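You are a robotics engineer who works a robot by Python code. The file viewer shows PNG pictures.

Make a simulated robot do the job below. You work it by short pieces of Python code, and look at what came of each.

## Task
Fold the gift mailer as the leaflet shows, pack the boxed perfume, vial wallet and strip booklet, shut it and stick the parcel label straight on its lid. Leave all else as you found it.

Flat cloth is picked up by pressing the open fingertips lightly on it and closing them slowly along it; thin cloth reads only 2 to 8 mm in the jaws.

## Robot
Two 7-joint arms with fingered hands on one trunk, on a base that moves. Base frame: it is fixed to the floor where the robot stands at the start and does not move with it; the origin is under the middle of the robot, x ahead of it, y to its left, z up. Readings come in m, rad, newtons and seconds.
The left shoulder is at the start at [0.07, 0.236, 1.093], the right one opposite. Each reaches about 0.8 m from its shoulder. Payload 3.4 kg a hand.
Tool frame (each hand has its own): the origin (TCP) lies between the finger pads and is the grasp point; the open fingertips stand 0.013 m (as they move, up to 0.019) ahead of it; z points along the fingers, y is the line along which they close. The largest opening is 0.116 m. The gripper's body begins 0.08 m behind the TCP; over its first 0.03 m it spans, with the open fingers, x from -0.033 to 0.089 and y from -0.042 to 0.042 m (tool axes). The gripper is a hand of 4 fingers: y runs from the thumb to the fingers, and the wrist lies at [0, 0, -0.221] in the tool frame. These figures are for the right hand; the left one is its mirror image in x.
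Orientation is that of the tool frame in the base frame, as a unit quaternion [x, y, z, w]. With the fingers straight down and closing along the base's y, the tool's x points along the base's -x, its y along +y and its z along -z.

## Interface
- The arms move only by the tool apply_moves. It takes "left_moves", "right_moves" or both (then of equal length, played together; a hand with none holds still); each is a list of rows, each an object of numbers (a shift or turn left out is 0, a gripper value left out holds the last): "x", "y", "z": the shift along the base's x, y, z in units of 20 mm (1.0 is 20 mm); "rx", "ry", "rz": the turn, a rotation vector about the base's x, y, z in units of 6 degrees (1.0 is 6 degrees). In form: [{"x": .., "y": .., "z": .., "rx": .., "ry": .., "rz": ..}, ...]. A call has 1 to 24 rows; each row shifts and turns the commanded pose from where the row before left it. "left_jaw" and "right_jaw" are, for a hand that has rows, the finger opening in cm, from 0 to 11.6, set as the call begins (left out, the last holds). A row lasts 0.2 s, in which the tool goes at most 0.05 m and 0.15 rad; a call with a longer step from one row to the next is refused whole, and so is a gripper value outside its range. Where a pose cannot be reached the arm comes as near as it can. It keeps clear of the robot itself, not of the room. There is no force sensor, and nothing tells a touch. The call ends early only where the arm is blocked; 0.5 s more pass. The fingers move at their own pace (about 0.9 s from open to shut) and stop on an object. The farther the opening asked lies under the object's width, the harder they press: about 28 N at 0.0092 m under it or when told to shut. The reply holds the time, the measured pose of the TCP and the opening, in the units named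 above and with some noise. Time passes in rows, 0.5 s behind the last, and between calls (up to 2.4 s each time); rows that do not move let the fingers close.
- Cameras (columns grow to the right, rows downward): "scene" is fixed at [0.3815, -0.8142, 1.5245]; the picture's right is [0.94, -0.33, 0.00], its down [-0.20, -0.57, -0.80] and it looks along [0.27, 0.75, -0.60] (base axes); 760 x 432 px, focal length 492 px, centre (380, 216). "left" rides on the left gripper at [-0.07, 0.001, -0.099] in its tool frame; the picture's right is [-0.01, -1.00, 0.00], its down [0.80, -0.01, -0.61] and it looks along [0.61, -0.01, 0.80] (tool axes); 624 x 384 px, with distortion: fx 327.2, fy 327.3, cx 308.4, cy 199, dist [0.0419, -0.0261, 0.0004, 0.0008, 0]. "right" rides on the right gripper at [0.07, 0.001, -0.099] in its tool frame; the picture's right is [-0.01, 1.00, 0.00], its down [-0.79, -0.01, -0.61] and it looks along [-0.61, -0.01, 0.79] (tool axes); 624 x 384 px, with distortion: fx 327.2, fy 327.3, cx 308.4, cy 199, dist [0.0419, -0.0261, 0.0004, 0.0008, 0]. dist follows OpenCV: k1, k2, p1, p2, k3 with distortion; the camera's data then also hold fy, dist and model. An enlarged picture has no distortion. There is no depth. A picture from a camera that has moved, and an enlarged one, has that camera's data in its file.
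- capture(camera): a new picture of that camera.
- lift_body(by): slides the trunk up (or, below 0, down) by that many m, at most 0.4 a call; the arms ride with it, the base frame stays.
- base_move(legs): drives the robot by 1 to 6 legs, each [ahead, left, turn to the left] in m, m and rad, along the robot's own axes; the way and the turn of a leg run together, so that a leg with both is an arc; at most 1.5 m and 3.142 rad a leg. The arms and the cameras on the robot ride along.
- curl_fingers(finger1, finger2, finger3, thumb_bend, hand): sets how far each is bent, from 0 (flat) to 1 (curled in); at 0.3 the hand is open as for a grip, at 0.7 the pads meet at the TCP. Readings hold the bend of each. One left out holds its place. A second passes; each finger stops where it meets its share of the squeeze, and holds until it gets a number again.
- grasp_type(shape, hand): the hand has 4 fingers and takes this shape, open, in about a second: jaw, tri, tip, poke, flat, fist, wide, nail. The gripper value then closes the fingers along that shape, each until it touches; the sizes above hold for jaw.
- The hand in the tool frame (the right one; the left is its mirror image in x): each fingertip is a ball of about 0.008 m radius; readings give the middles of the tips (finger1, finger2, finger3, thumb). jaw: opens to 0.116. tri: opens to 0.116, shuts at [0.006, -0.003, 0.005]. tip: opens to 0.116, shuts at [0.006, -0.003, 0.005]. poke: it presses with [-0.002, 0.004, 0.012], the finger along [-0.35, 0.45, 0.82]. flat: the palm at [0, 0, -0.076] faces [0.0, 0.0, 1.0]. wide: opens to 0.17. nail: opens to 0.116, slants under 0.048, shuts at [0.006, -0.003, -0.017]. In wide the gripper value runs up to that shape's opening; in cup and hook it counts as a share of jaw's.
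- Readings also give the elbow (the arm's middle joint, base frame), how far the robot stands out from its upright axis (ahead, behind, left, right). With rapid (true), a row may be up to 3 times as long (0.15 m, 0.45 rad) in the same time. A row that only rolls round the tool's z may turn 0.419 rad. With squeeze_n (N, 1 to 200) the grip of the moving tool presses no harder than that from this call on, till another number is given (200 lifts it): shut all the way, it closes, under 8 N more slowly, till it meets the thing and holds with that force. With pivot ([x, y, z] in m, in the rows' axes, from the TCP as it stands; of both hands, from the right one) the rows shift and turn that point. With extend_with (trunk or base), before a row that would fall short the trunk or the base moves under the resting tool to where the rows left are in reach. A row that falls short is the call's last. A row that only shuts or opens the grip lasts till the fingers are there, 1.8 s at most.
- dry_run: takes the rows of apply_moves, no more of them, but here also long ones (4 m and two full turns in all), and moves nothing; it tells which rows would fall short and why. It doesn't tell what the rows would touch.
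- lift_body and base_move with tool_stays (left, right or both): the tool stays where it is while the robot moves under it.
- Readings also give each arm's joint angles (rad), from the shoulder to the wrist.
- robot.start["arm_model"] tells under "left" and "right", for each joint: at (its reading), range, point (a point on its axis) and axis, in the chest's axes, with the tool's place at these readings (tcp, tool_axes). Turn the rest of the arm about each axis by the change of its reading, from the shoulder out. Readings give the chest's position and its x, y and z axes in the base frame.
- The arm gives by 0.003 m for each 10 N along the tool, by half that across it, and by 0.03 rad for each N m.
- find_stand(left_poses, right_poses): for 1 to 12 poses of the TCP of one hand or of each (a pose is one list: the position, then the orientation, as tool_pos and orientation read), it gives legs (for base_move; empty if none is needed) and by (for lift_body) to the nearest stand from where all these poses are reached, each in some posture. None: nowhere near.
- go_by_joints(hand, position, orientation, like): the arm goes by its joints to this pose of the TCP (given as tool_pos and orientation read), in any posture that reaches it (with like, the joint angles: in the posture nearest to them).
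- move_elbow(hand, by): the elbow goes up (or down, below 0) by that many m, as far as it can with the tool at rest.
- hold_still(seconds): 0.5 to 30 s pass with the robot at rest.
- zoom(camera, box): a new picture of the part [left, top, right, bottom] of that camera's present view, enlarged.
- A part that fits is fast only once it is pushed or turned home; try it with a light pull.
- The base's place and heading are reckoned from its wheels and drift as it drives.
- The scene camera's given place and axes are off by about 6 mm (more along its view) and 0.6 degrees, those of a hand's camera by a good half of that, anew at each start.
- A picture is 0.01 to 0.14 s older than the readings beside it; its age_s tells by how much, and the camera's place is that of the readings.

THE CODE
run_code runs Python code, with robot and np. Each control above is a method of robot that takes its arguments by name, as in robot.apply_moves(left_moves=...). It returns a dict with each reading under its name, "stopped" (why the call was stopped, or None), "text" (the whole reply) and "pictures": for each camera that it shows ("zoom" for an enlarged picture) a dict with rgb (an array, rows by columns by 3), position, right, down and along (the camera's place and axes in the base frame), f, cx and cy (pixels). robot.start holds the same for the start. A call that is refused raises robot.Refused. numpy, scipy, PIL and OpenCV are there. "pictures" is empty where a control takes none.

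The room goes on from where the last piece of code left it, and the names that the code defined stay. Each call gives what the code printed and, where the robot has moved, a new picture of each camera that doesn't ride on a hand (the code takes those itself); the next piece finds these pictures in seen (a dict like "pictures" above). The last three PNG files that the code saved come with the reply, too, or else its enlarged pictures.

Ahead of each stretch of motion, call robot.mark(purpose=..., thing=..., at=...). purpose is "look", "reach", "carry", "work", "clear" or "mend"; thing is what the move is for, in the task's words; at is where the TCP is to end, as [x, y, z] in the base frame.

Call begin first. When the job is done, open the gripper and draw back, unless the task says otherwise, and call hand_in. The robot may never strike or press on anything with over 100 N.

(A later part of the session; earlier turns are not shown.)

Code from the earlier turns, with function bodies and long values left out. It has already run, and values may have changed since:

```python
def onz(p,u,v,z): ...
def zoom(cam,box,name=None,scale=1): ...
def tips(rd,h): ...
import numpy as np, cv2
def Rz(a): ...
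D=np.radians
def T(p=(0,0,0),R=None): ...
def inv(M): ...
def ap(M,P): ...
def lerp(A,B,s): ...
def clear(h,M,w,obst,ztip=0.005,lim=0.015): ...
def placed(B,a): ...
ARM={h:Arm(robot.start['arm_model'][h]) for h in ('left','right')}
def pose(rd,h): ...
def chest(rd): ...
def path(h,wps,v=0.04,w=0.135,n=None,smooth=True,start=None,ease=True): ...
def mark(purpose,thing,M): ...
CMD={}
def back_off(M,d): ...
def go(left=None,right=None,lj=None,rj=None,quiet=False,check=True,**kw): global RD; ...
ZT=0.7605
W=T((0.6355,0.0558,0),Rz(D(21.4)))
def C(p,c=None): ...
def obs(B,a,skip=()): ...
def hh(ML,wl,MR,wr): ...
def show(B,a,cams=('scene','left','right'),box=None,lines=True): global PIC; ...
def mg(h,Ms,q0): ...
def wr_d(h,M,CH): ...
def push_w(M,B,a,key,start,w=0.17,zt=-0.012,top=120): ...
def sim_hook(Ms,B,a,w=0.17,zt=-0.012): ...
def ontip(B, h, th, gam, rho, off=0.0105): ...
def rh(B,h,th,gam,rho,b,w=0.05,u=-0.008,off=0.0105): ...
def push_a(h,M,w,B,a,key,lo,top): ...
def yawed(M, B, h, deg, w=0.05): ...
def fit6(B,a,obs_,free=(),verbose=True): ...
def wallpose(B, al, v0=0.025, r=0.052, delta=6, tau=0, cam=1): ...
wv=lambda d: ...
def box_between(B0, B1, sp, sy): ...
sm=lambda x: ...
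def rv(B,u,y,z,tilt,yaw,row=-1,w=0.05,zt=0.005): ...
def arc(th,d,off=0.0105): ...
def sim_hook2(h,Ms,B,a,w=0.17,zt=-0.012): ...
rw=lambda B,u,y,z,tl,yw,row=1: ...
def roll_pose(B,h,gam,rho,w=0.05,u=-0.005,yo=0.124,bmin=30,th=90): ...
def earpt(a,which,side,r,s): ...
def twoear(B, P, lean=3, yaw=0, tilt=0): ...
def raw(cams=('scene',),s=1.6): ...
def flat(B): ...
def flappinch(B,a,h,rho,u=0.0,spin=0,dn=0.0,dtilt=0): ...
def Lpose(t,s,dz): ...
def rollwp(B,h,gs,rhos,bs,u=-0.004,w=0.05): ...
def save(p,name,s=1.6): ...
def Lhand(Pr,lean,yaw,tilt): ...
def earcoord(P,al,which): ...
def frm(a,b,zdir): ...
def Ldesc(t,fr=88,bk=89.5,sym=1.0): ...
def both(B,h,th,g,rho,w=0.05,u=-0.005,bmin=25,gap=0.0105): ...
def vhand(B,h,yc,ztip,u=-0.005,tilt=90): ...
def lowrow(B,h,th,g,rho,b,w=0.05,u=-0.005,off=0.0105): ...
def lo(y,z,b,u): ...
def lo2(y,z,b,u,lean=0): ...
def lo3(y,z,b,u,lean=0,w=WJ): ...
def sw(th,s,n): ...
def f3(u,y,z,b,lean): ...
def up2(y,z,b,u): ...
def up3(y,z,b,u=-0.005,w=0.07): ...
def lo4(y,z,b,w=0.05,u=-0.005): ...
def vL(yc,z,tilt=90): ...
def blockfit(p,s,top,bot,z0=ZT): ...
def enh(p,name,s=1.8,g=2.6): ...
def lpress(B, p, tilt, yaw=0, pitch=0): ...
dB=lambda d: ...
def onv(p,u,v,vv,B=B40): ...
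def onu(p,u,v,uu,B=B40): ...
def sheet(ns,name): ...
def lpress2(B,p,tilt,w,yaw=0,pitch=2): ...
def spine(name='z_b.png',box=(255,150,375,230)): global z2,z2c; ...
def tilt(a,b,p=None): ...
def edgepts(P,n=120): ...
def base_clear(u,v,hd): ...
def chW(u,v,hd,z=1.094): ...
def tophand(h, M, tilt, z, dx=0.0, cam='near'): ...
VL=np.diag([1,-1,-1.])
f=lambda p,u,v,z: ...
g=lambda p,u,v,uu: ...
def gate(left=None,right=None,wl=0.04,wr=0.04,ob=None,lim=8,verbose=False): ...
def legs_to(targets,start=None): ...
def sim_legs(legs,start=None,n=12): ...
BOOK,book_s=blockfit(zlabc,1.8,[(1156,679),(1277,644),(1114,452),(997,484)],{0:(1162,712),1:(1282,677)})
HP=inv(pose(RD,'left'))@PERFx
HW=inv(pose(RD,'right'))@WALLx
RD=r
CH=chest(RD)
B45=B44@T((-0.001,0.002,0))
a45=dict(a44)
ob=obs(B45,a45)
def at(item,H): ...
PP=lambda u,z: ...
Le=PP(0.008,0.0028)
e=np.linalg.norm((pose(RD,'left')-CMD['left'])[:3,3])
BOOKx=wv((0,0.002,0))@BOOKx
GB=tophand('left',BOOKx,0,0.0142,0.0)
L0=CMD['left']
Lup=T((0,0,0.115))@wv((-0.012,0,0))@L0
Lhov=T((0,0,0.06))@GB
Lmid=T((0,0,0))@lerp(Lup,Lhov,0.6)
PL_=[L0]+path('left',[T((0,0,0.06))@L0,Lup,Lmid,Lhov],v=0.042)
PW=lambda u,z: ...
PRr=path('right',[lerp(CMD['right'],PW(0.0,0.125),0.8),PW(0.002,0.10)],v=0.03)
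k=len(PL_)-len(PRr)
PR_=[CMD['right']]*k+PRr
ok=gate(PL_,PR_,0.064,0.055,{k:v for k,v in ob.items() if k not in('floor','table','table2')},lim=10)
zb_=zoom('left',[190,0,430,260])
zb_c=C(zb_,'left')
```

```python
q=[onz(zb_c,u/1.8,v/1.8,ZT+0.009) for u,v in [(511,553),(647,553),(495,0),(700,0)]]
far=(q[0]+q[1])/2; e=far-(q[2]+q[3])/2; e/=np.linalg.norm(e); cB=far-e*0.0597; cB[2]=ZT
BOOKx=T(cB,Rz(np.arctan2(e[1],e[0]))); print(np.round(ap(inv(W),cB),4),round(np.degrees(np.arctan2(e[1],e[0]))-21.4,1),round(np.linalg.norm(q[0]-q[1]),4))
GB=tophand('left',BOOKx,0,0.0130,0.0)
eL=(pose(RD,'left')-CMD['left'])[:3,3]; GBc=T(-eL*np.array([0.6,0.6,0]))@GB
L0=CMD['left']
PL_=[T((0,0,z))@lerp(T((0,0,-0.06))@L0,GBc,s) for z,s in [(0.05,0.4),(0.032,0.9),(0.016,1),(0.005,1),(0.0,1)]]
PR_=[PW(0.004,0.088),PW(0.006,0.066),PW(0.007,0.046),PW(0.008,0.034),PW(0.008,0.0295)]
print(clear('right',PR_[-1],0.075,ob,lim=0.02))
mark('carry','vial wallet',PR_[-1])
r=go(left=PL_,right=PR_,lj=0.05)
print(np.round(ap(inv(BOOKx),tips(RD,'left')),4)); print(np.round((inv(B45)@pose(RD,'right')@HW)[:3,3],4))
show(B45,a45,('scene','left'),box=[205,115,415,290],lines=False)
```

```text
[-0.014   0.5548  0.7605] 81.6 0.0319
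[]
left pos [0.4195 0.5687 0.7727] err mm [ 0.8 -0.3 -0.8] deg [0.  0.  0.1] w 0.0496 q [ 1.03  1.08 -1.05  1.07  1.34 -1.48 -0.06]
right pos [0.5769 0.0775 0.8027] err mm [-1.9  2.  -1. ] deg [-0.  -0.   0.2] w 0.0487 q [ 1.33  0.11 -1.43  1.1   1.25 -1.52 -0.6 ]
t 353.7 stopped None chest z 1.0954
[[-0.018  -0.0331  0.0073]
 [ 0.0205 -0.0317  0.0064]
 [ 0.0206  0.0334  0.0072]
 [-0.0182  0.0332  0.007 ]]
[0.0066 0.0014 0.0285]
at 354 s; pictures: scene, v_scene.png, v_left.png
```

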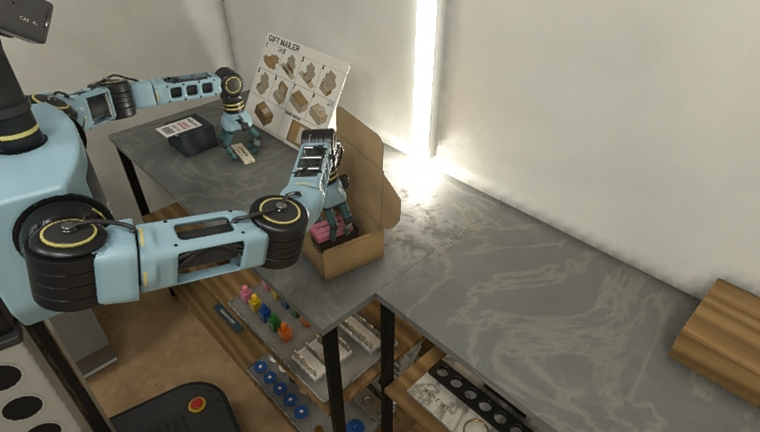

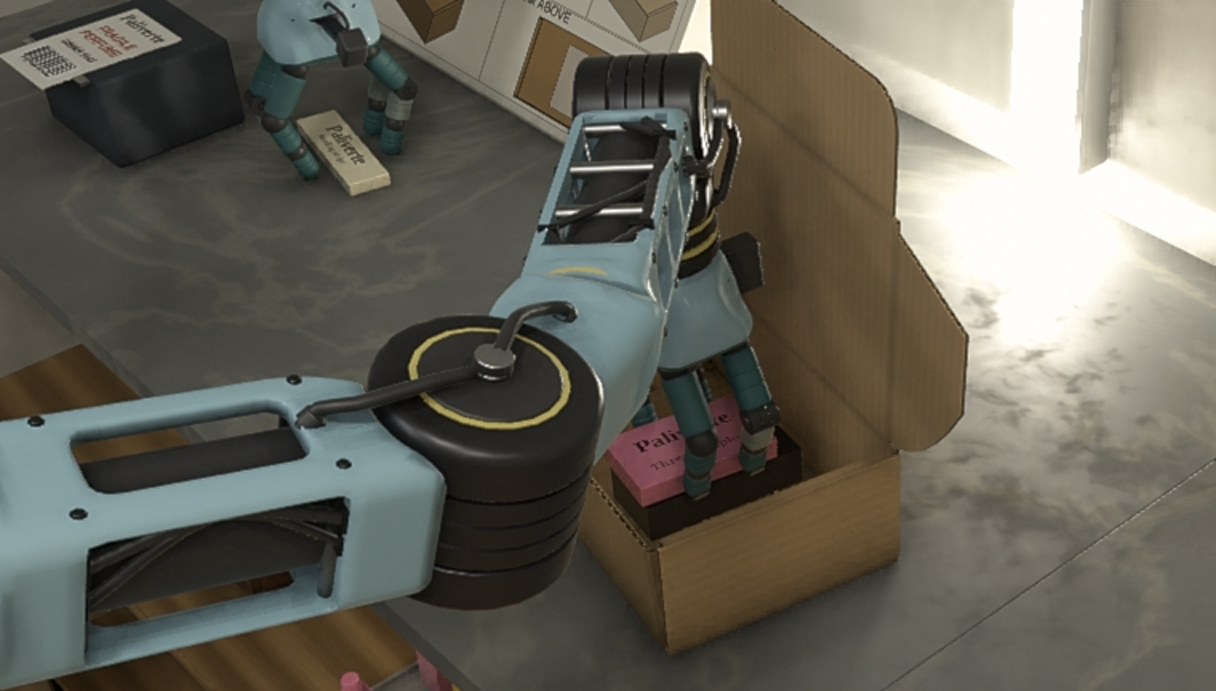

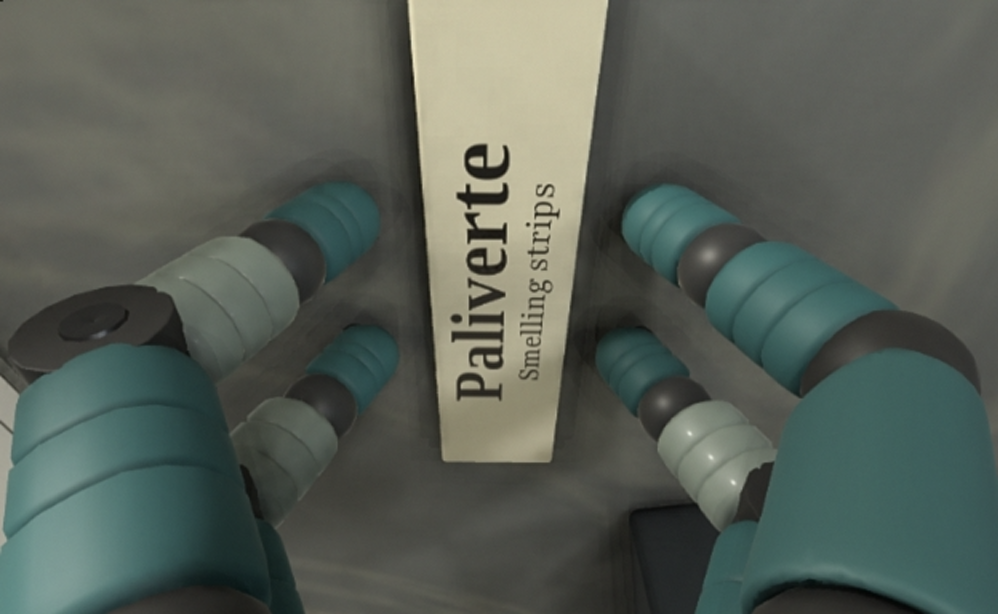

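```python
mark('reach','strip booklet',GB)
r=go(left=[CMD['left']]*3,right=[CMD['right'],T((0,0,0.002))@CMD['right'],T((0,0,0.012))@CMD['right']],lj=0.0,rj=0.074,squeeze_n=10)
print(np.round(ap(inv(BOOKx),tips(RD,'left')),4))
HB=inv(pose(RD,'left'))@BOOKx
show(B45,a45,('left','right'),lines=False)
P=placed(B45,{**a45,'lid':45,'flap':60,'wingL':90,'wingR':90})
for k in ('lid','flap','wingR','wingL'): print(k,np.round(ap(inv(B45)@P[k][0],np.array([[x,y,0] for x,y in P[k][1]])),3).tolist())
P=placed(B45,a45)
for k in ('lid','flap','wingR','wingL'): print(k,np.round(inv(B45)@P[k][0],3).tolist(),np.round(P[k][1],3).tolist())
print(np.round(ARM['left'].rng,2).tolist(),np.round(ARM['right'].rng,2).tolist())
```

```text
left pos [0.4192 0.5699 0.7729] err mm [ 0.5  0.9 -0.6] deg [0.  0.  0.1] w 0.0268 q [ 1.03  1.08 -1.05  1.07  1.34 -1.48 -0.06]
right pos [0.5768 0.0758 0.8145] err mm [-2.   0.3 -1.2] deg [-0.2 -0.1  0.2] w 0.0734 q [ 1.35  0.12 -1.42  1.11  1.25 -1.55 -0.59]
t 355.9 stopped None chest z 1.095
[[-0.0163 -0.0218  0.0076]
 [ 0.0223 -0.0206  0.0077]
 [ 0.0215  0.0212  0.0078]
 [-0.0168  0.02    0.0082]]
lid [[0.077, -0.105, 0.08], [-0.023, -0.105, 0.186], [-0.023, 0.105, 0.186], [0.077, 0.105, 0.08]]
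flap [[-0.023, -0.101, 0.186], [-0.078, -0.101, 0.172], [-0.093, -0.086, 0.169], [-0.093, 0.086, 0.169], [-0.078, 0.101, 0.172], [-0.023, 0.101, 0.186]]
wingR [[0.052, -0.105, 0.072], [0.018, -0.105, 0.07], [-0.016, -0.105, 0.078], [-0.051, -0.105, 0.116], [-0.019, -0.105, 0.181], [0.075, -0.105, 0.082]]
wingL [[0.075, 0.105, 0.082], [-0.019, 0.105, 0.181], [-0.051, 0.105, 0.116], [-0.016, 0.105, 0.078], [0.018, 0.105, 0.07], [0.052, 0.105, 0.072]]
lid [[0.027, -0.0, -1.0, 0.073], [-0.0, 1.0, 0.0, 0.0], [1.0, 0.0, 0.027, -0.073], [0.0, 0.0, 0.0, 1.0]] [[0.153, -0.105], [0.299, -0.105], [0.299, 0.105], [0.153, 0.105]]
flap [[0.027, -0.0, -1.0, 0.073], [-0.0, 1.0, 0.0, 0.0], [1.0, 0.0, 0.027, -0.073], [0.0, 0.0, 0.0, 1.0]] [[0.299, -0.101], [0.355, -0.101], [0.37, -0.086], [0.37, 0.086], [0.355, 0.101], [0.299, 0.101]]
wingR [[0.027, -0.0, -1.0, 0.073], [-0.0, 1.0, 0.0, 0.0], [1.0, 0.0, 0.027, -0.073], [0.0, 0.0, 0.0, 1.0]] [[0.164, -0.129], [0.187, -0.154], [0.216, -0.174], [0.267, -0.174], [0.293, -0.105], [0.155, -0.105]]
wingL [[0.027, -0.0, -1.0, 0.073], [-0.0, 1.0, 0.0, 0.0], [1.0, 0.0, 0.027, -0.073], [0.0, 0.0, 0.0, 1.0]] [[0.155, 0.105], [0.293, 0.105], [0.267, 0.174], [0.216, 0.174], [0.187, 0.154], [0.164, 0.129]]
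[[-1.15, 2.97], [-0.4, 2.57], [-2.57, 2.57], [0.03, 2.51], [-2.86, 2.86], [-2.01, 2.01], [-3.0, 3.0]] [[-1.15, 2.97], [-0.4, 2.57], [-2.57, 2.57], [0.03, 2.51], [-2.86, 2.86], [-2.01, 2.01], [-3.0, 3.0]]
at 356 s; pictures: scene, v_left.png, v_right.png
```

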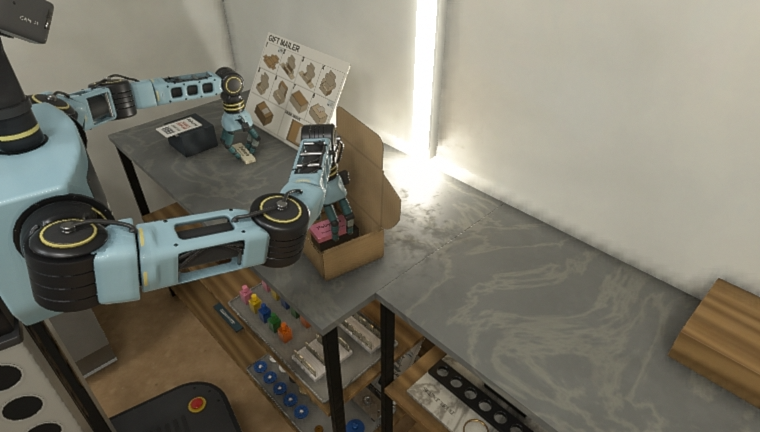

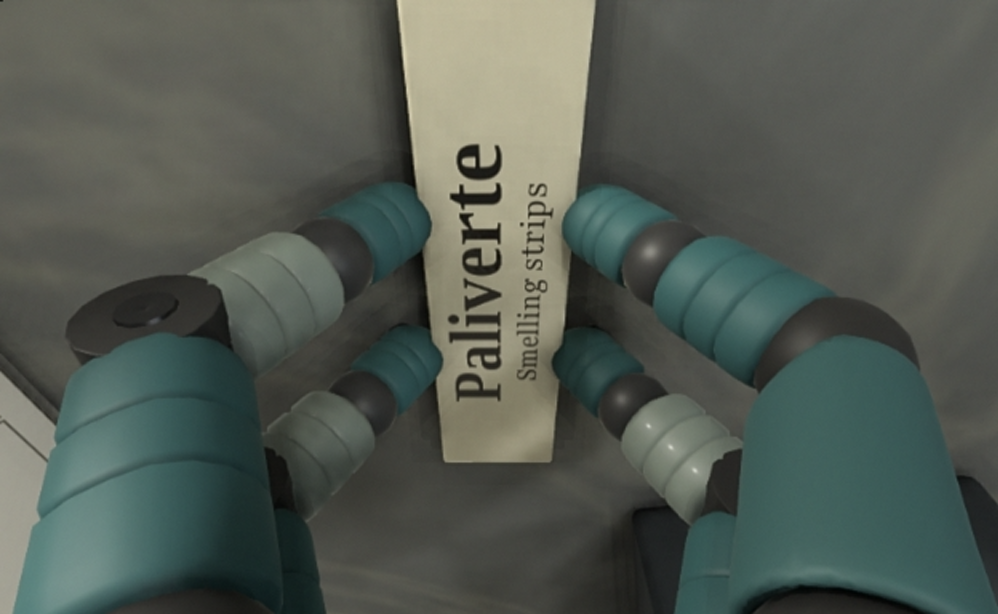

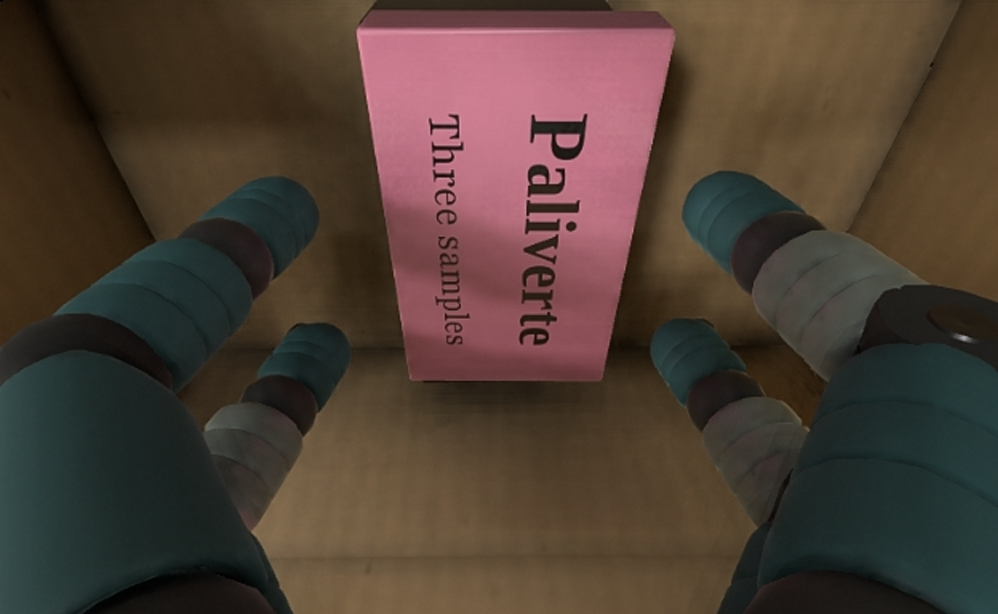

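```python
LL=0.146; WV=0.105
def lidF(B,a):
    M=placed(B,a)['lid'][0]; o=ap(M,[0.153,0,0])
    return o,M[:3,0],M[:3,2],M[:3,1]     # origin, s, n(inner), v
def flap_pose(h,B,a,lead,dist=0.058,v0=0.0,cam=1):
    o,s,n,v=lidF(B,a); th=D(a.get('flap',0)); th2=th+D(lead)
    p=o+LL*s+dist*(s*np.cos(th)+n*np.sin(th))+v0*v
    z=-(s*np.cos(th2)+n*np.sin(th2)); x=v*cam*(1 if h=='right' else -1)   # cam=+1: camera to the left
    R=np.stack([x,np.cross(z,x),z],1); return T(p-0.002*z,R)
def wing_pose(h,B,a,e,lag,s0,d0,cam=1):
    o,s,n,v=lidF(B,a); sg=1 if h=='left' else -1; al=D(a.get('wingL' if h=='left' else 'wingR',0))
    w=sg*v*np.cos(al)+n*np.sin(al); nin=-sg*v*np.sin(al)+n*np.cos(al)
    p=o+sg*WV*v+s0*s+d0*w
    back=w*np.cos(D(e))+s*np.sin(D(e)); up=s*np.cos(D(e))-w*np.sin(D(e))
    back=back*np.cos(D(lag))-nin*np.sin(D(lag))
    z=-back; x=up*cam*(1 if h=='right' else -1)   # cam=+1: camera up
    R=np.stack([x,np.cross(z,x),z],1); return T(p-0.002*z,R)
def mn(h,M,w,ob_,skip=(),lim=0.03):
    return [(k,d) for k,nm,d in clear(h,M,w,{k:v for k,v in ob_.items() if k not in skip},ztip=0.002,lim=lim)]
for e,s0,d0 in [(20,0.102,0.046),(30,0.104,0.044),(40,0.107,0.042)]:
  for lag in (0,20):
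    print('e',e,'lag',lag,'pairs',[(round(s0+k*0.019*np.cos(D(e)),3),round(d0-k*0.019*np.sin(D(e)),3)) for k in (1,-1)])
    for al,ph in [(0,0),(50,0),(95,0),(93,40),(93,48)]:
        a={**a45,'wingR':al,'wingL':al,'lid':ph,'flap':62}
        M=wing_pose('right',B45,a,e,lag*al/95,s0,d0)
        print('   ',al,ph,mn('right',M,0.003,obs(B45,a),('wingR',),0.02))
```

```text
e 20 lag 0 pairs [(np.float64(0.12), np.float64(0.04)), (np.float64(0.084), np.float64(0.052))]
    0 0 []
    50 0 []
    95 0 []
    93 40 [('front', 1), ('feR', 10), ('outR', 8), ('spR', 10), ('inR', 15)]
    93 48 [('table', 8), ('front', -12), ('feR', 6), ('outR', 5), ('spR', 5), ('inR', 10)]
e 20 lag 20 pairs [(np.float64(0.12), np.float64(0.04)), (np.float64(0.084), np.float64(0.052))]
    0 0 []
    50 0 []
    95 0 []
    93 40 [('front', 1), ('feR', 11), ('outR', 14), ('spR', 13), ('inR', 12)]
    93 48 [('table', 12), ('front', -11), ('feR', 8), ('outR', 10), ('spR', 10), ('inR', 10)]
e 30 lag 0 pairs [(np.float64(0.12), np.float64(0.034)), (np.float64(0.088), np.float64(0.053))]
    0 0 []
    50 0 []
    95 0 []
    93 40 [('front', 16), ('outR', 20)]
    93 48 [('front', -5), ('feR', 9), ('outR', 8), ('spR', 8), ('inR', 13)]
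e 30 lag 20 pairs [(np.float64(0.12), np.float64(0.034)), (np.float64(0.088), np.float64(0.053))]
    0 0 []
    50 0 []
    95 0 []
    93 40 [('front', 16)]
    93 48 [('front', -5), ('feR', 13), ('outR', 13), ('spR', 12), ('inR', 14)]
e 40 lag 0 pairs [(np.float64(0.122), np.float64(0.03)), (np.float64(0.092), np.float64(0.054))]
    0 0 []
    50 0 []
    95 0 [('lid', 19), ('flap', 8)]
    93 40 [('lid', 20), ('flap', 9)]
    93 48 [('front', 10), ('lid', 20), ('flap', 9), ('feR', 18), ('outR', 14), ('spR', 13), ('inR', 16)]
e 40 lag 20 pairs [(np.float64(0.122), np.float64(0.03)), (np.float64(0.092), np.float64(0.054))]
    0 0 []
    50 0 []
    95 0 [('lid', 19), ('flap', 9)]
    93 40 [('lid', 19), ('flap', 10)]
    93 48 [('front', 9), ('lid', 19), ('flap', 10), ('outR', 16), ('spR', 14), ('inR', 17)]
at 356 s; pictures: none, as the robot has not moved
```

```python
CH=chest(RD); qR=np.array(RD['right_joint angles']); qL=np.array(RD['left_joint angles'])
E,S0,D0=40,0.107,0.042
def flap_seq(cam,v0=-0.03):
    return [flap_pose('right',B45,{**a45,'flap':t},22-44*t/115,0.058,v0,cam) for t in np.linspace(0,115,12)]
def wing_seq(h,cam,lag=18):
    S=[(al,0) for al in np.linspace(0,96,10)]+[(96,p) for p in np.linspace(6,48,8)]
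    return [wing_pose(h,B45,{**a45,'wingL':al,'wingR':al,'lid':p},E,lag*al/96,S0,D0,cam) for al,p in S]
for cam in (1,-1):
    F=flap_seq(cam); Wq=wing_seq('right',cam)
    pre=path('right',[T((0,0,0.1))@CMD['right'],back_off(F[0],0.05),F[0]],w=0.2)
    link=path('right',[back_off(F[-1],0.05),back_off(Wq[0],0.06),Wq[0]],start=F[-1],w=0.2)
    m,qs=mg('right',pre+F+link+Wq,qR)
    print('cam',cam,'\n pre',m[:len(pre)],'\n flap',m[len(pre):len(pre)+len(F)],'\n link',m[len(pre)+len(F):-len(Wq)],'\n wing',m[-len(Wq):]); print(np.round(qs[len(pre)],2),np.round(qs[len(pre)+len(F)-1],2),np.round(qs[-len(Wq)],2),np.round(qs[-1],2))
    Wl=wing_seq('left',cam); L0=B45@T((0,0,0.06),VL)
    pre=path('left',[T((0,0,0.1))@CMD['left'],T((0,0,0.08))@L0,L0,T((0,0,0.1))@L0,back_off(Wl[0],0.06),Wl[0]],w=0.2)
    m,qs=mg('left',pre+Wl,qL); print(' left',m[len(pre)-10:]); print(np.round(qs[-len(Wl)],2),np.round(qs[-1],2))
```

```text
cam 1 
 pre ['j6:0.51', 'j6:0.48', 'j6:0.44', 'j6:0.41', 'j6:0.40', 'j6:0.40', 'j6:0.40', 'j6:0.40', 'j6:0.41', 'j6:0.41', 'j6:0.40', 'j6:0.39', 'j6:0.42', 'j6:0.45'] 
 flap ['j6:0.45', 'j6:0.51', 'j6:0.56', 'j6:0.58', 'j6:0.58', 'j6:0.56', 'j6:0.51', 'j6:0.45', 'j6:0.41', 'j4:0.46', 'j4:0.49', 'j4:0.55'] 
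 link ['j4:0.48', 'j4:0.35', 'j4:0.23', 'j4:0.20', 'j4:0.25', 'j4:0.36', 'j4:0.52', 'j4:0.74', 'j6:0.73', 'j6:0.55', 'j6:0.30', 'j6:0.36', 'j6:0.40'] 
 wing ['j6:0.40', 'j6:0.54', 'j6:0.67', 'j6:0.79', 'j4:0.87', 'j4:0.74', 'j4:0.63', 'j4:0.54', 'j4:0.49', 'j6:0.45', 'j4:0.38', 'j4:0.30', 'j4:0.25', 'j4:0.23', 'j4:0.24', 'j4:0.27', 'j4:0.33', 'j2:0.39']
[ 1.88  0.12 -1.55  0.95  1.52 -1.56  0.84] [ 0.46  0.27 -0.95  1.97 -0.84 -1.15  1.14] [ 1.32  0.46 -0.88  0.72  1.85 -1.61  0.25] [-0.36 -0.01 -0.26  2.09 -0.04 -0.05  1.55]
 left ['j6:0.32', 'j6:0.29', 'j6:0.28', 'j6:0.27', 'j6:0.27', 'j6:0.27', 'j6:0.28', 'j6:0.29', 'j6:0.36', 'j6:0.40', 'j6:0.40', 'j6:0.55', 'j6:0.67', 'j6:0.79', 'j4:0.88', 'j4:0.74', 'j4:0.64', 'j4:0.56', 'j4:0.51', 'j6:0.45', 'j4:0.39', 'j4:0.31', 'j4:0.26', 'j4:0.24', 'j4:0.25', 'j4:0.28', 'j4:0.34', 'j2:0.38']
[ 1.33  0.43 -0.88  0.7   1.84 -1.61  0.25] [-0.35 -0.02 -0.28  2.08 -0.07 -0.05  1.56]
cam -1 
 pre ['j6:0.51', 'j6:0.48', 'j6:0.44', 'j6:0.40', 'j6:0.36', 'j6:0.35', 'j6:0.34', 'j6:0.34', 'j6:0.35', 'j6:0.36', 'j6:0.37', 'j6:0.38', 'j6:0.42', 'j6:0.45'] 
 flap ['j6:0.45', 'j6:0.52', 'j6:0.58', 'j6:0.61', 'j6:0.61', 'j6:0.60', 'j6:0.56', 'j4:0.49', 'j6:0.44', 'j6:0.43', 'j4:0.49', 'j4:0.55'] 
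 link ['j4:0.47', 'j4:0.35', 'j4:0.23', 'j4:0.20', 'j4:0.25', 'j4:0.36', 'j4:0.52', 'j7:0.58', 'j7:0.40', 'j7:0.27', 'j7:0.06', 'j7:0.09', 'j7:0.12'] 
 wing ['j7:0.12', 'j7:0.38', 'j7:0.62', 'j6:0.76', 'j4:0.87', 'j4:0.74', 'j4:0.63', 'j4:0.54', 'j4:0.49', 'j4:0.48', 'j4:0.38', 'j4:0.30', 'j4:0.25', 'j4:0.23', 'j4:0.24', 'j4:0.27', 'j4:0.33', 'j4:0.42']
[ 1.88  0.12 -1.55  0.95  1.53 -1.55 -2.31] [ 0.73  0.4  -1.2   1.97 -0.7  -1.33 -1.8 ] [ 1.29  0.43 -0.76  0.72  1.74 -1.65 -2.89] [ 0.16  0.74 -0.93  2.09 -1.21 -0.79  0.19]
 left ['j6:0.51', 'j6:0.56', 'j6:0.60', 'j6:0.62', 'j6:0.60', 'j6:0.53', 'j6:0.42', 'j7:0.07', 'j7:0.09', 'j7:0.12', 'j7:0.12', 'j7:0.39', 'j7:0.63', 'j6:0.76', 'j4:0.88', 'j4:0.74', 'j4:0.64', 'j4:0.55', 'j4:0.51', 'j4:0.49', 'j4:0.39', 'j4:0.31', 'j4:0.26', 'j4:0.24', 'j4:0.25', 'j4:0.28', 'j4:0.34', 'j4:0.43']
[ 1.3   0.41 -0.77  0.71  1.74 -1.64 -2.89] [ 0.17  0.72 -0.93  2.08 -1.2  -0.79  0.17]
at 356 s; pictures: none, as the robot has not moved
```

```python
F0=flap_pose('right',B45,{**a45,'flap':0},22,0.058,-0.03,1)
Rw=T(B45[:3,:3]@np.array([-0.02,-0.17,-0.01]))@back_off(F0,0.05)
R0=CMD['right']; Rup=T((0,0,0.085))@wv((-0.008,0,0))@R0
PR_=path('right',[T((0,0,0.05))@R0,Rup,Rw],v=0.04,w=0.14)
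PB=lambda u,z: at(B45@T((u,0.0,z)),HB)
L0=CMD['left']; Lh=PB(-0.002,0.115)
Lm=lerp(L0,Lh,0.35); Lm[2,3]=ZT+0.125; Lm2=lerp(L0,Lh,0.8); Lm2[2,3]=ZT+0.135
Lm2=T(B45[:3,:3]@np.array([-0.012,0,0]))@T(Lm2[:3,3],lerp(L0,Lh,0.95)[:3,:3])
PL_=path('left',[T((0,0,0.03))@L0,Lm,Lm2,Lh,PB(0.0,0.098)],v=0.038,w=0.14)
n=max(len(PL_),len(PR_)); PR_=PR_+[PR_[-1]]*(n-len(PR_)); PL_=[L0]*(n-len(PL_))+PL_
print(n,mg('left',PL_,qL)[0],mg('right',PR_,qR)[0])
print([hh(a,0.03,b,0.07)[0] for a,b in zip(PL_,PR_)])
cor=np.array([[x,y,0] for x in(-0.06,0.06) for y in (-0.016,0.016)])
print([(np.round((inv(B45)@M@HB)[:3,3],3).tolist(),round(ap(inv(B45)@M@HB,cor)[:,0].max(),3)) for M in PL_])
print(gate(PL_,PR_,0.03,0.07,{k:v for k,v in ob.items() if k not in('floor','table','table2')},lim=10))
```

```text
18 ['j6:0.53', 'j6:0.48', 'j6:0.45', 'j6:0.43', 'j6:0.42', 'j6:0.41', 'j6:0.41', 'j6:0.42', 'j6:0.42', 'j6:0.43', 'j6:0.43', 'j6:0.44', 'j6:0.45', 'j6:0.45', 'j6:0.45', 'j6:0.44', 'j6:0.43', 'j6:0.45'] ['j6:0.51', 'j6:0.48', 'j6:0.45', 'j6:0.42', 'j6:0.39', 'j6:0.38', 'j6:0.38', 'j6:0.38', 'j6:0.38', 'j6:0.38', 'j6:0.38', 'j6:0.39', 'j6:0.39', 'j6:0.39', 'j6:0.40', 'j6:0.40', 'j6:0.40', 'j6:0.40']
[362, 348, 322, 301, 287, 278, 268, 263, 253, 244, 226, 207, 183, 159, 138, 114, 83, 90]
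[([-0.036, 0.513, 0.023], np.float64(-0.02)), ([-0.035, 0.499, 0.056], np.float64(-0.017)), ([-0.033, 0.468, 0.075], np.float64(-0.009)), ([-0.031, 0.434, 0.09], np.float64(-0.001)), ([-0.028, 0.399, 0.1], np.float64(0.007)), ([-0.026, 0.363, 0.109], np.float64(0.015)), ([-0.025, 0.326, 0.113], np.float64(0.021)), ([-0.024, 0.293, 0.116], np.float64(0.027)), ([-0.024, 0.264, 0.118], np.float64(0.031)), ([-0.025, 0.239, 0.119], np.float64(0.034)), ([-0.025, 0.213, 0.12], np.float64(0.036)), ([-0.025, 0.184, 0.121], np.float64(0.037)), ([-0.024, 0.15, 0.122], np.float64(0.037)), ([-0.022, 0.113, 0.123], np.float64(0.039)), ([-0.018, 0.076, 0.122], np.float64(0.042)), ([-0.013, 0.04, 0.121], np.float64(0.048)), ([-0.004, 0.004, 0.117], np.float64(0.056)), ([-0.0, 0.0, 0.098], np.float64(0.06))]
True
at 356 s; pictures: none, as the robot has not moved
```

```python
mark('carry','strip booklet',PB(0.007,0.0415))
r=go(left=PL_,right=PR_,rj=0.05)
g=np.ptp(np.array(RD['left_fingertips'])[:,1]); print('tips span',g)
show(B45,a45,('left',))
assert g>0.036
```

```text
left pos [0.5758 0.0732 0.87  ] err mm [ 2.9 -2.2 -0.9] deg [-0.   0.1  0.3] w 0.0268 q [ 1.39  0.04 -1.26  1.02  1.25 -1.72 -0.64]
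right pos [ 0.6563 -0.1128  1.0826] err mm [-1.8 -2.3 -0.3] deg [-0.1 -0.2 -0.2] w 0.0498 q [ 1.78  0.66 -1.26  1.42  1.41 -1.77  0.74]
t 360.8 stopped None chest z 1.0977
tips span 0.043
at 361 s; pictures: scene, v_left.png
```

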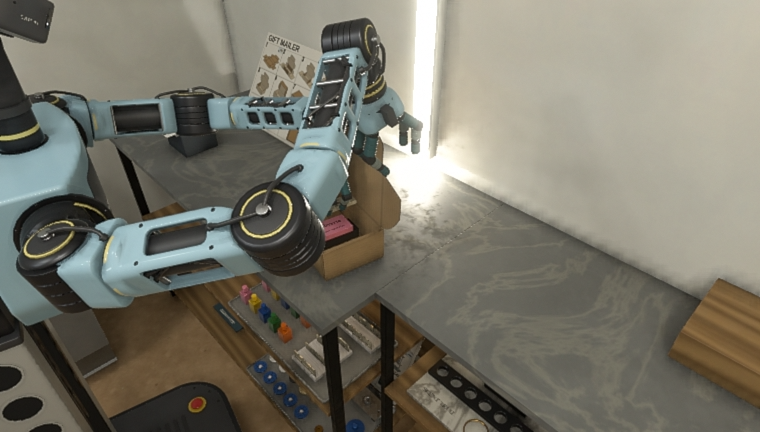

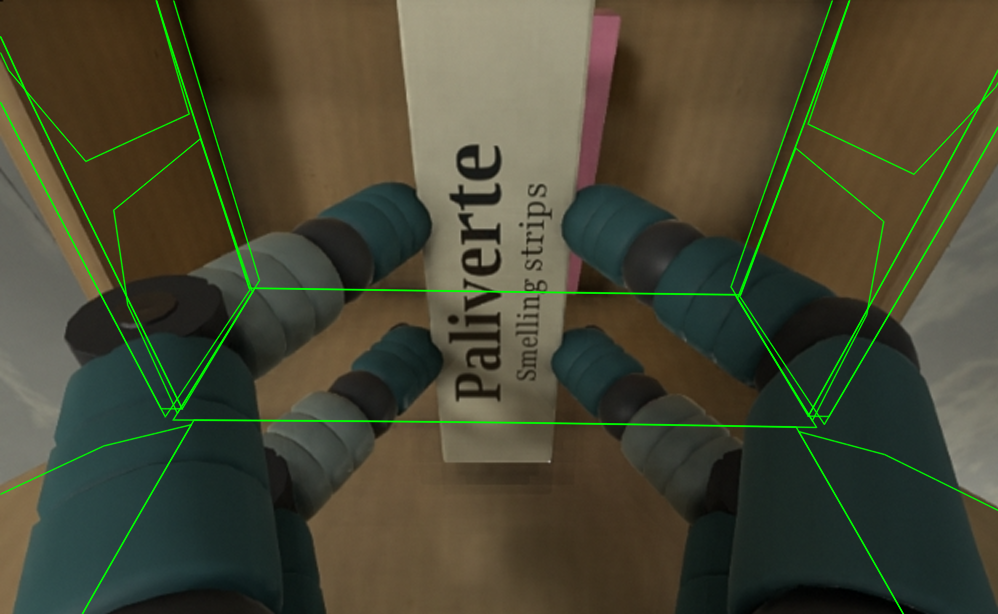

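```python
PB=lambda u,z: at(B45@T((u,0.003,z)),HB)
PL_=[PB(0.0,0.085),PB(0.002,0.066),PB(0.004,0.050),PB(0.004,0.0425)]
r=go(left=PL_)
print(np.round((inv(B45)@pose(RD,'left')@HB)[:3,3],4))
show(B45,a45,('scene','left'),box=[275,150,415,290],lines=False)
```

```text
left pos [0.5782 0.0811 0.8165] err mm [2.1 1.9 1.1] deg [0.  0.  0.3] w 0.0269 q [ 1.3   0.04 -1.3   0.98  1.2  -1.63 -0.68]
t 362.1 stopped None chest z 1.0986
[0.0064 0.0044 0.0436]
at 362 s; pictures: scene, v_scene.png, v_left.png
```

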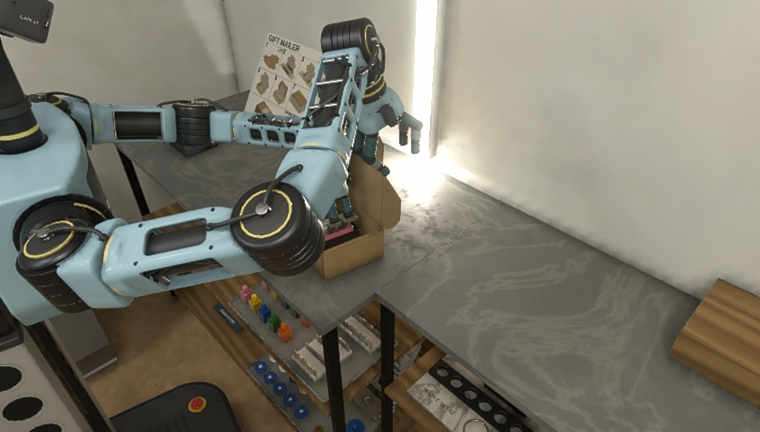

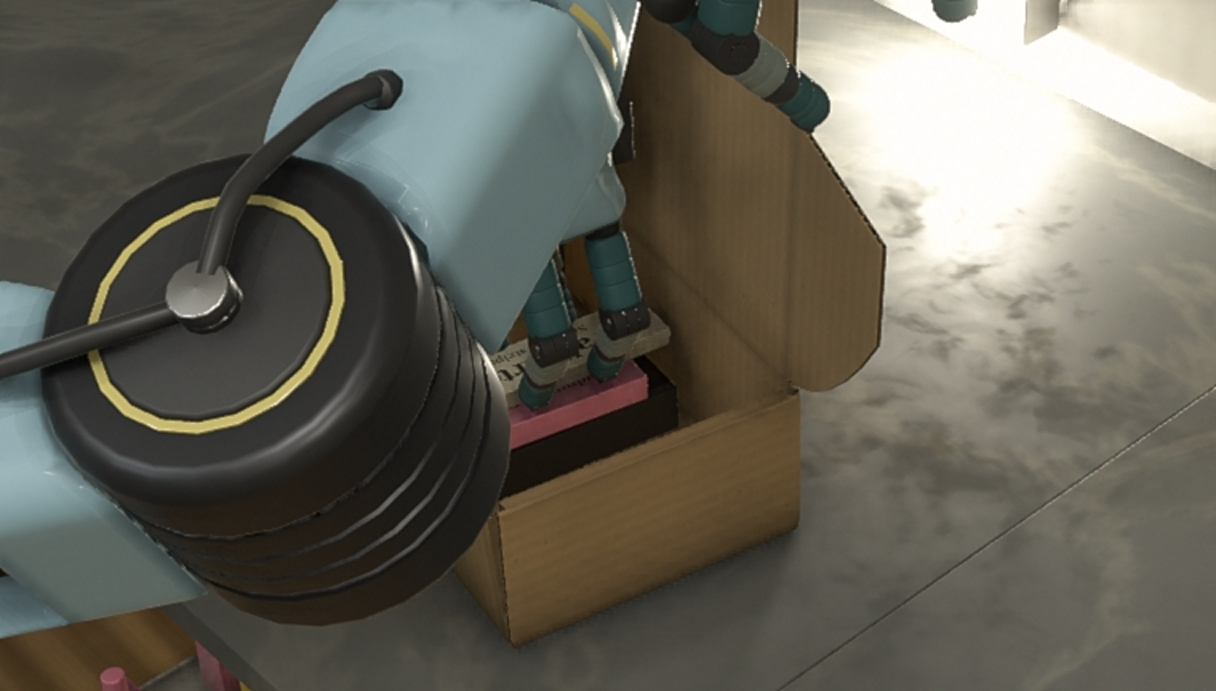

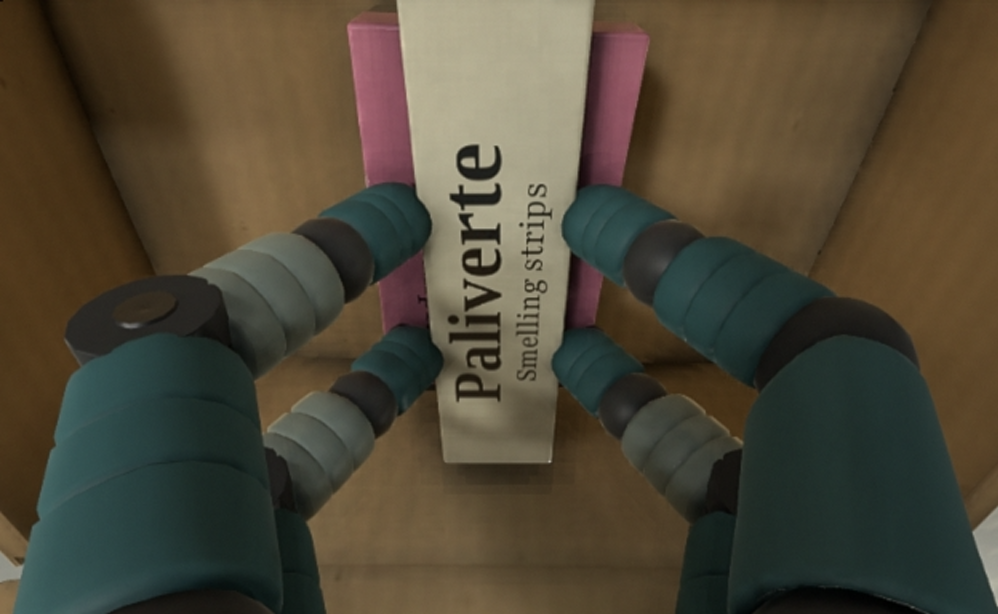

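```python
CH=chest(RD); qR=np.array(RD['right_joint angles']); qL=np.array(RD['left_joint angles'])
def leaflet():
    a=ap(W,[0.137,0.37,ZT]); b=ap(W,[0.111,0.781,ZT]); x=(b-a)/np.linalg.norm(b-a); hor=np.cross(x,[0,0,1]); y=hor*0.34+np.array([0,0,0.94])
    return {'leaflet':(T(a,np.stack([x,y,np.cross(x,y)],1)),[(0,0),(0.412,0),(0.412,0.33),(0,0.33)])}
def OB(B,a,skip=()): return {k:v for k,v in {**obs(B,a),**leaflet()}.items() if k not in skip}
dB=lambda d: T(B45[:3,:3]@np.array(d,float))
WL0=wing_pose('left',B45,a45,E,0,S0,D0,1); WLp=back_off(WL0,0.045)
L0=T((0,0,-0.0015))@CMD['left']
La=dB((-0.004,0,0.075))@L0
Lb=T(ap(B45,[-0.012,0.09,0.20]),lerp(La,WLp,0.4)[:3,:3])
Lc=T(ap(B45,[0.035,0.19,0.25]),lerp(La,WLp,0.85)[:3,:3])
PL_=[L0]+path('left',[La,Lb,Lc,back_off(WL0,0.075),WLp],v=0.04,w=0.14,start=L0)
Fp=back_off(F0,0.04)
PRr=path('right',[dB((0,-0.03,0.005))@Fp,Fp],v=0.035); PR_=[CMD['right']]*(len(PL_)-len(PRr))+PRr
print(len(PL_),mg('left',PL_,qL)[0]); print([np.round((inv(B45)@M)[:3,3],3).tolist() for M in PL_])
print([hh(a,0.046,b,0.05)[0] for a,b in zip(PL_,PR_)])
print(gate(PL_,PR_,0.046,0.05,OB(B45,a45,('floor','table','table2')),lim=10))
```

```text
18 ['j2:0.46', 'j2:0.47', 'j6:0.45', 'j6:0.41', 'j6:0.40', 'j6:0.39', 'j6:0.38', 'j6:0.37', 'j6:0.36', 'j6:0.34', 'j6:0.32', 'j6:0.30', 'j6:0.28', 'j6:0.27', 'j6:0.27', 'j6:0.26', 'j6:0.25', 'j6:0.31']
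[[0.007, 0.003, 0.053], [0.006, 0.003, 0.076], [0.004, 0.003, 0.115], [-0.002, 0.01, 0.15], [-0.007, 0.027, 0.166], [-0.01, 0.043, 0.176], [-0.013, 0.059, 0.184], [-0.014, 0.076, 0.192], [-0.011, 0.093, 0.202], [-0.006, 0.11, 0.213], [0.0, 0.129, 0.225], [0.008, 0.147, 0.235], [0.017, 0.164, 0.243], [0.027, 0.179, 0.249], [0.038, 0.193, 0.25], [0.058, 0.202, 0.246], [0.082, 0.201, 0.231], [0.08, 0.183, 0.217]]
[129, 114, 90, 84, 107, 134, 164, 195, 211, 222, 236, 253, 254, 242, 230, 215, 197, 166]
True
at 362 s; pictures: none, as the robot has not moved
```

```python
r=go(left=[T((0,0,-0.002))@CMD['left']],quiet=True)
mark('reach','gift mailer',WL0)
r=go(left=PL_,right=PR_,lj=0.046)
show(B45,a45,('scene','left','right'),box=[245,85,435,290])
```

```text
left pos [0.6077 0.2714 0.9767] err mm [ 0.2  0.5 -0.8] deg [-0.2 -0.1 -0.2] w 0.0478 q [ 1.4   0.44 -0.81  0.61  1.79 -1.72  0.21]
right pos [0.6417 0.0571 1.0791] err mm [-1.1 -3.4 -4.5] deg [-0.3 -0.1  0. ] w 0.0498 q [ 1.83  0.12 -1.31  0.99  1.34 -1.73  0.84]
t 368.7 stopped None chest z 1.0959
at 369 s; pictures: scene, v_scene.png, v_left.png, v_right.png
```

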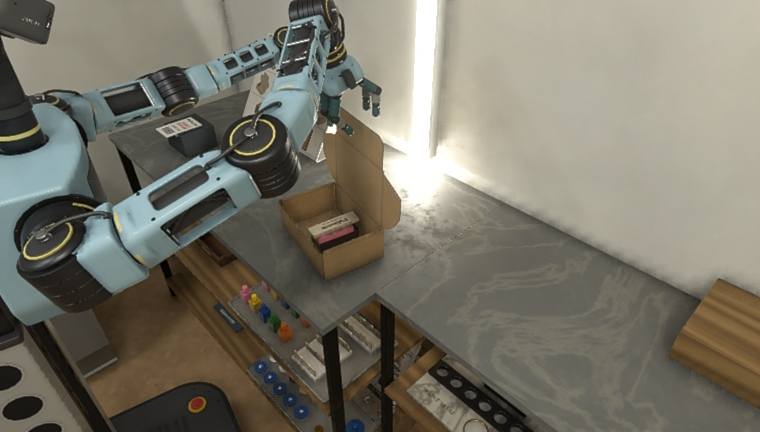

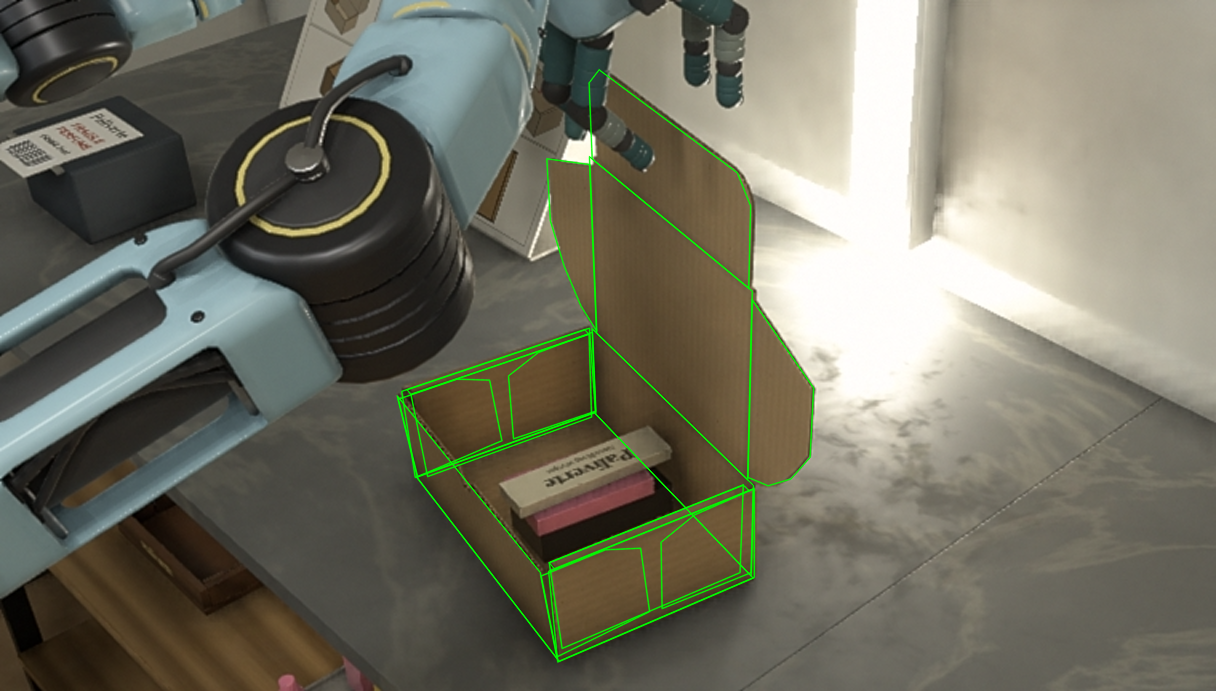

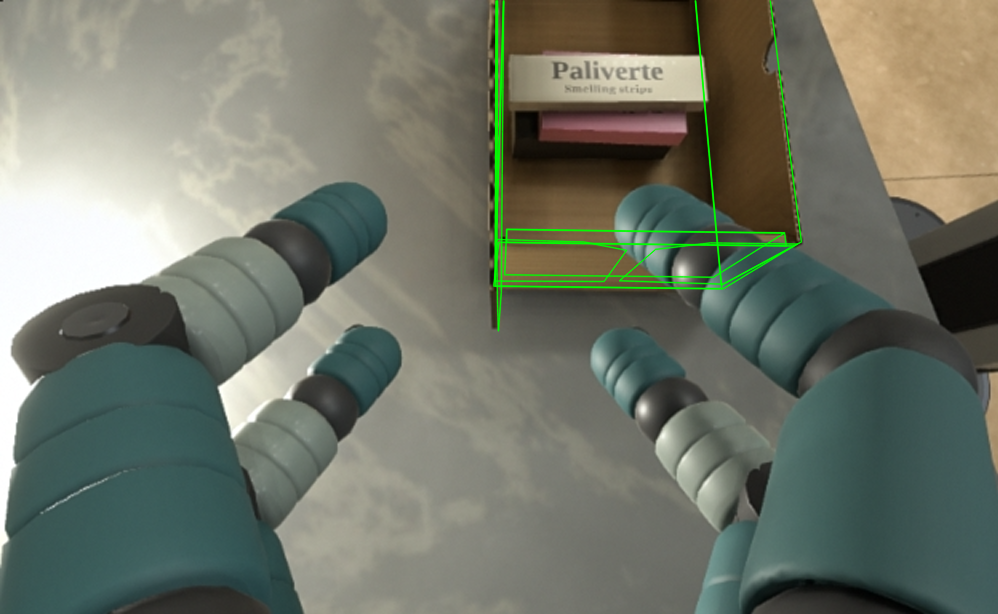

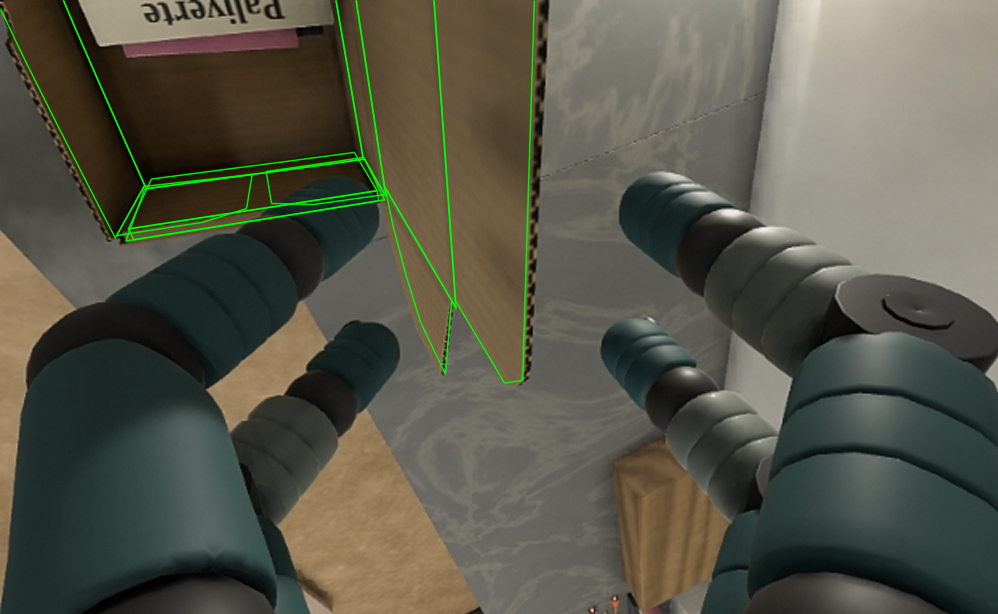

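```python
B46=B45@T((0.0013,0,0)); a46=dict(a45)
WL0=wing_pose('left',B46,a46,E,0,S0,D0,1); F0=flap_pose('right',B46,{**a46,'flap':0},22,0.057,-0.03,1)
L0=CMD['left']; R0=CMD['right']
mark('reach','gift mailer',F0)
r=go(left=[lerp(L0,WL0,s) for s in (0.3,0.75,1)],right=[lerp(R0,F0,s) for s in (0.3,0.75,1)],lj=0.03,rj=0.036)
def inlid(P,B,a):
    o,s,n,v=lidF(B,a); P=np.atleast_2d(P)-o; return np.round(np.stack([P@s,P@n,P@v],1),4)
print(inlid(tips(RD,'left'),B46,a46)); print(inlid(tips(RD,'right'),B46,a46))
show(B46,a46,('left','right'))
```

```text
left pos [0.6154 0.236  0.9485] err mm [-0.4 -1.5 -0.1] deg [-0.1 -0.1 -0.2] w 0.0282 q [ 1.32  0.44 -0.86  0.72  1.83 -1.61  0.25]
right pos [0.6566 0.0632 1.0439] err mm [-1.  -0.7 -1.2] deg [-0.3 -0.1  0. ] w 0.0366 q [ 1.77  0.11 -1.33  0.98  1.31 -1.66  0.84]
t 370.0 stopped None chest z 1.0955
[[ 0.1204 -0.0201  0.132 ]
 [ 0.0906 -0.0207  0.156 ]
 [ 0.0901  0.0216  0.1561]
 [ 0.1201  0.0225  0.1319]]
[[ 0.2088 -0.0241 -0.0112]
 [ 0.2094 -0.0227 -0.0494]
 [ 0.1897  0.0245 -0.0498]
 [ 0.1903  0.0244 -0.0114]]
at 370 s; pictures: scene, v_left.png, v_right.png
```

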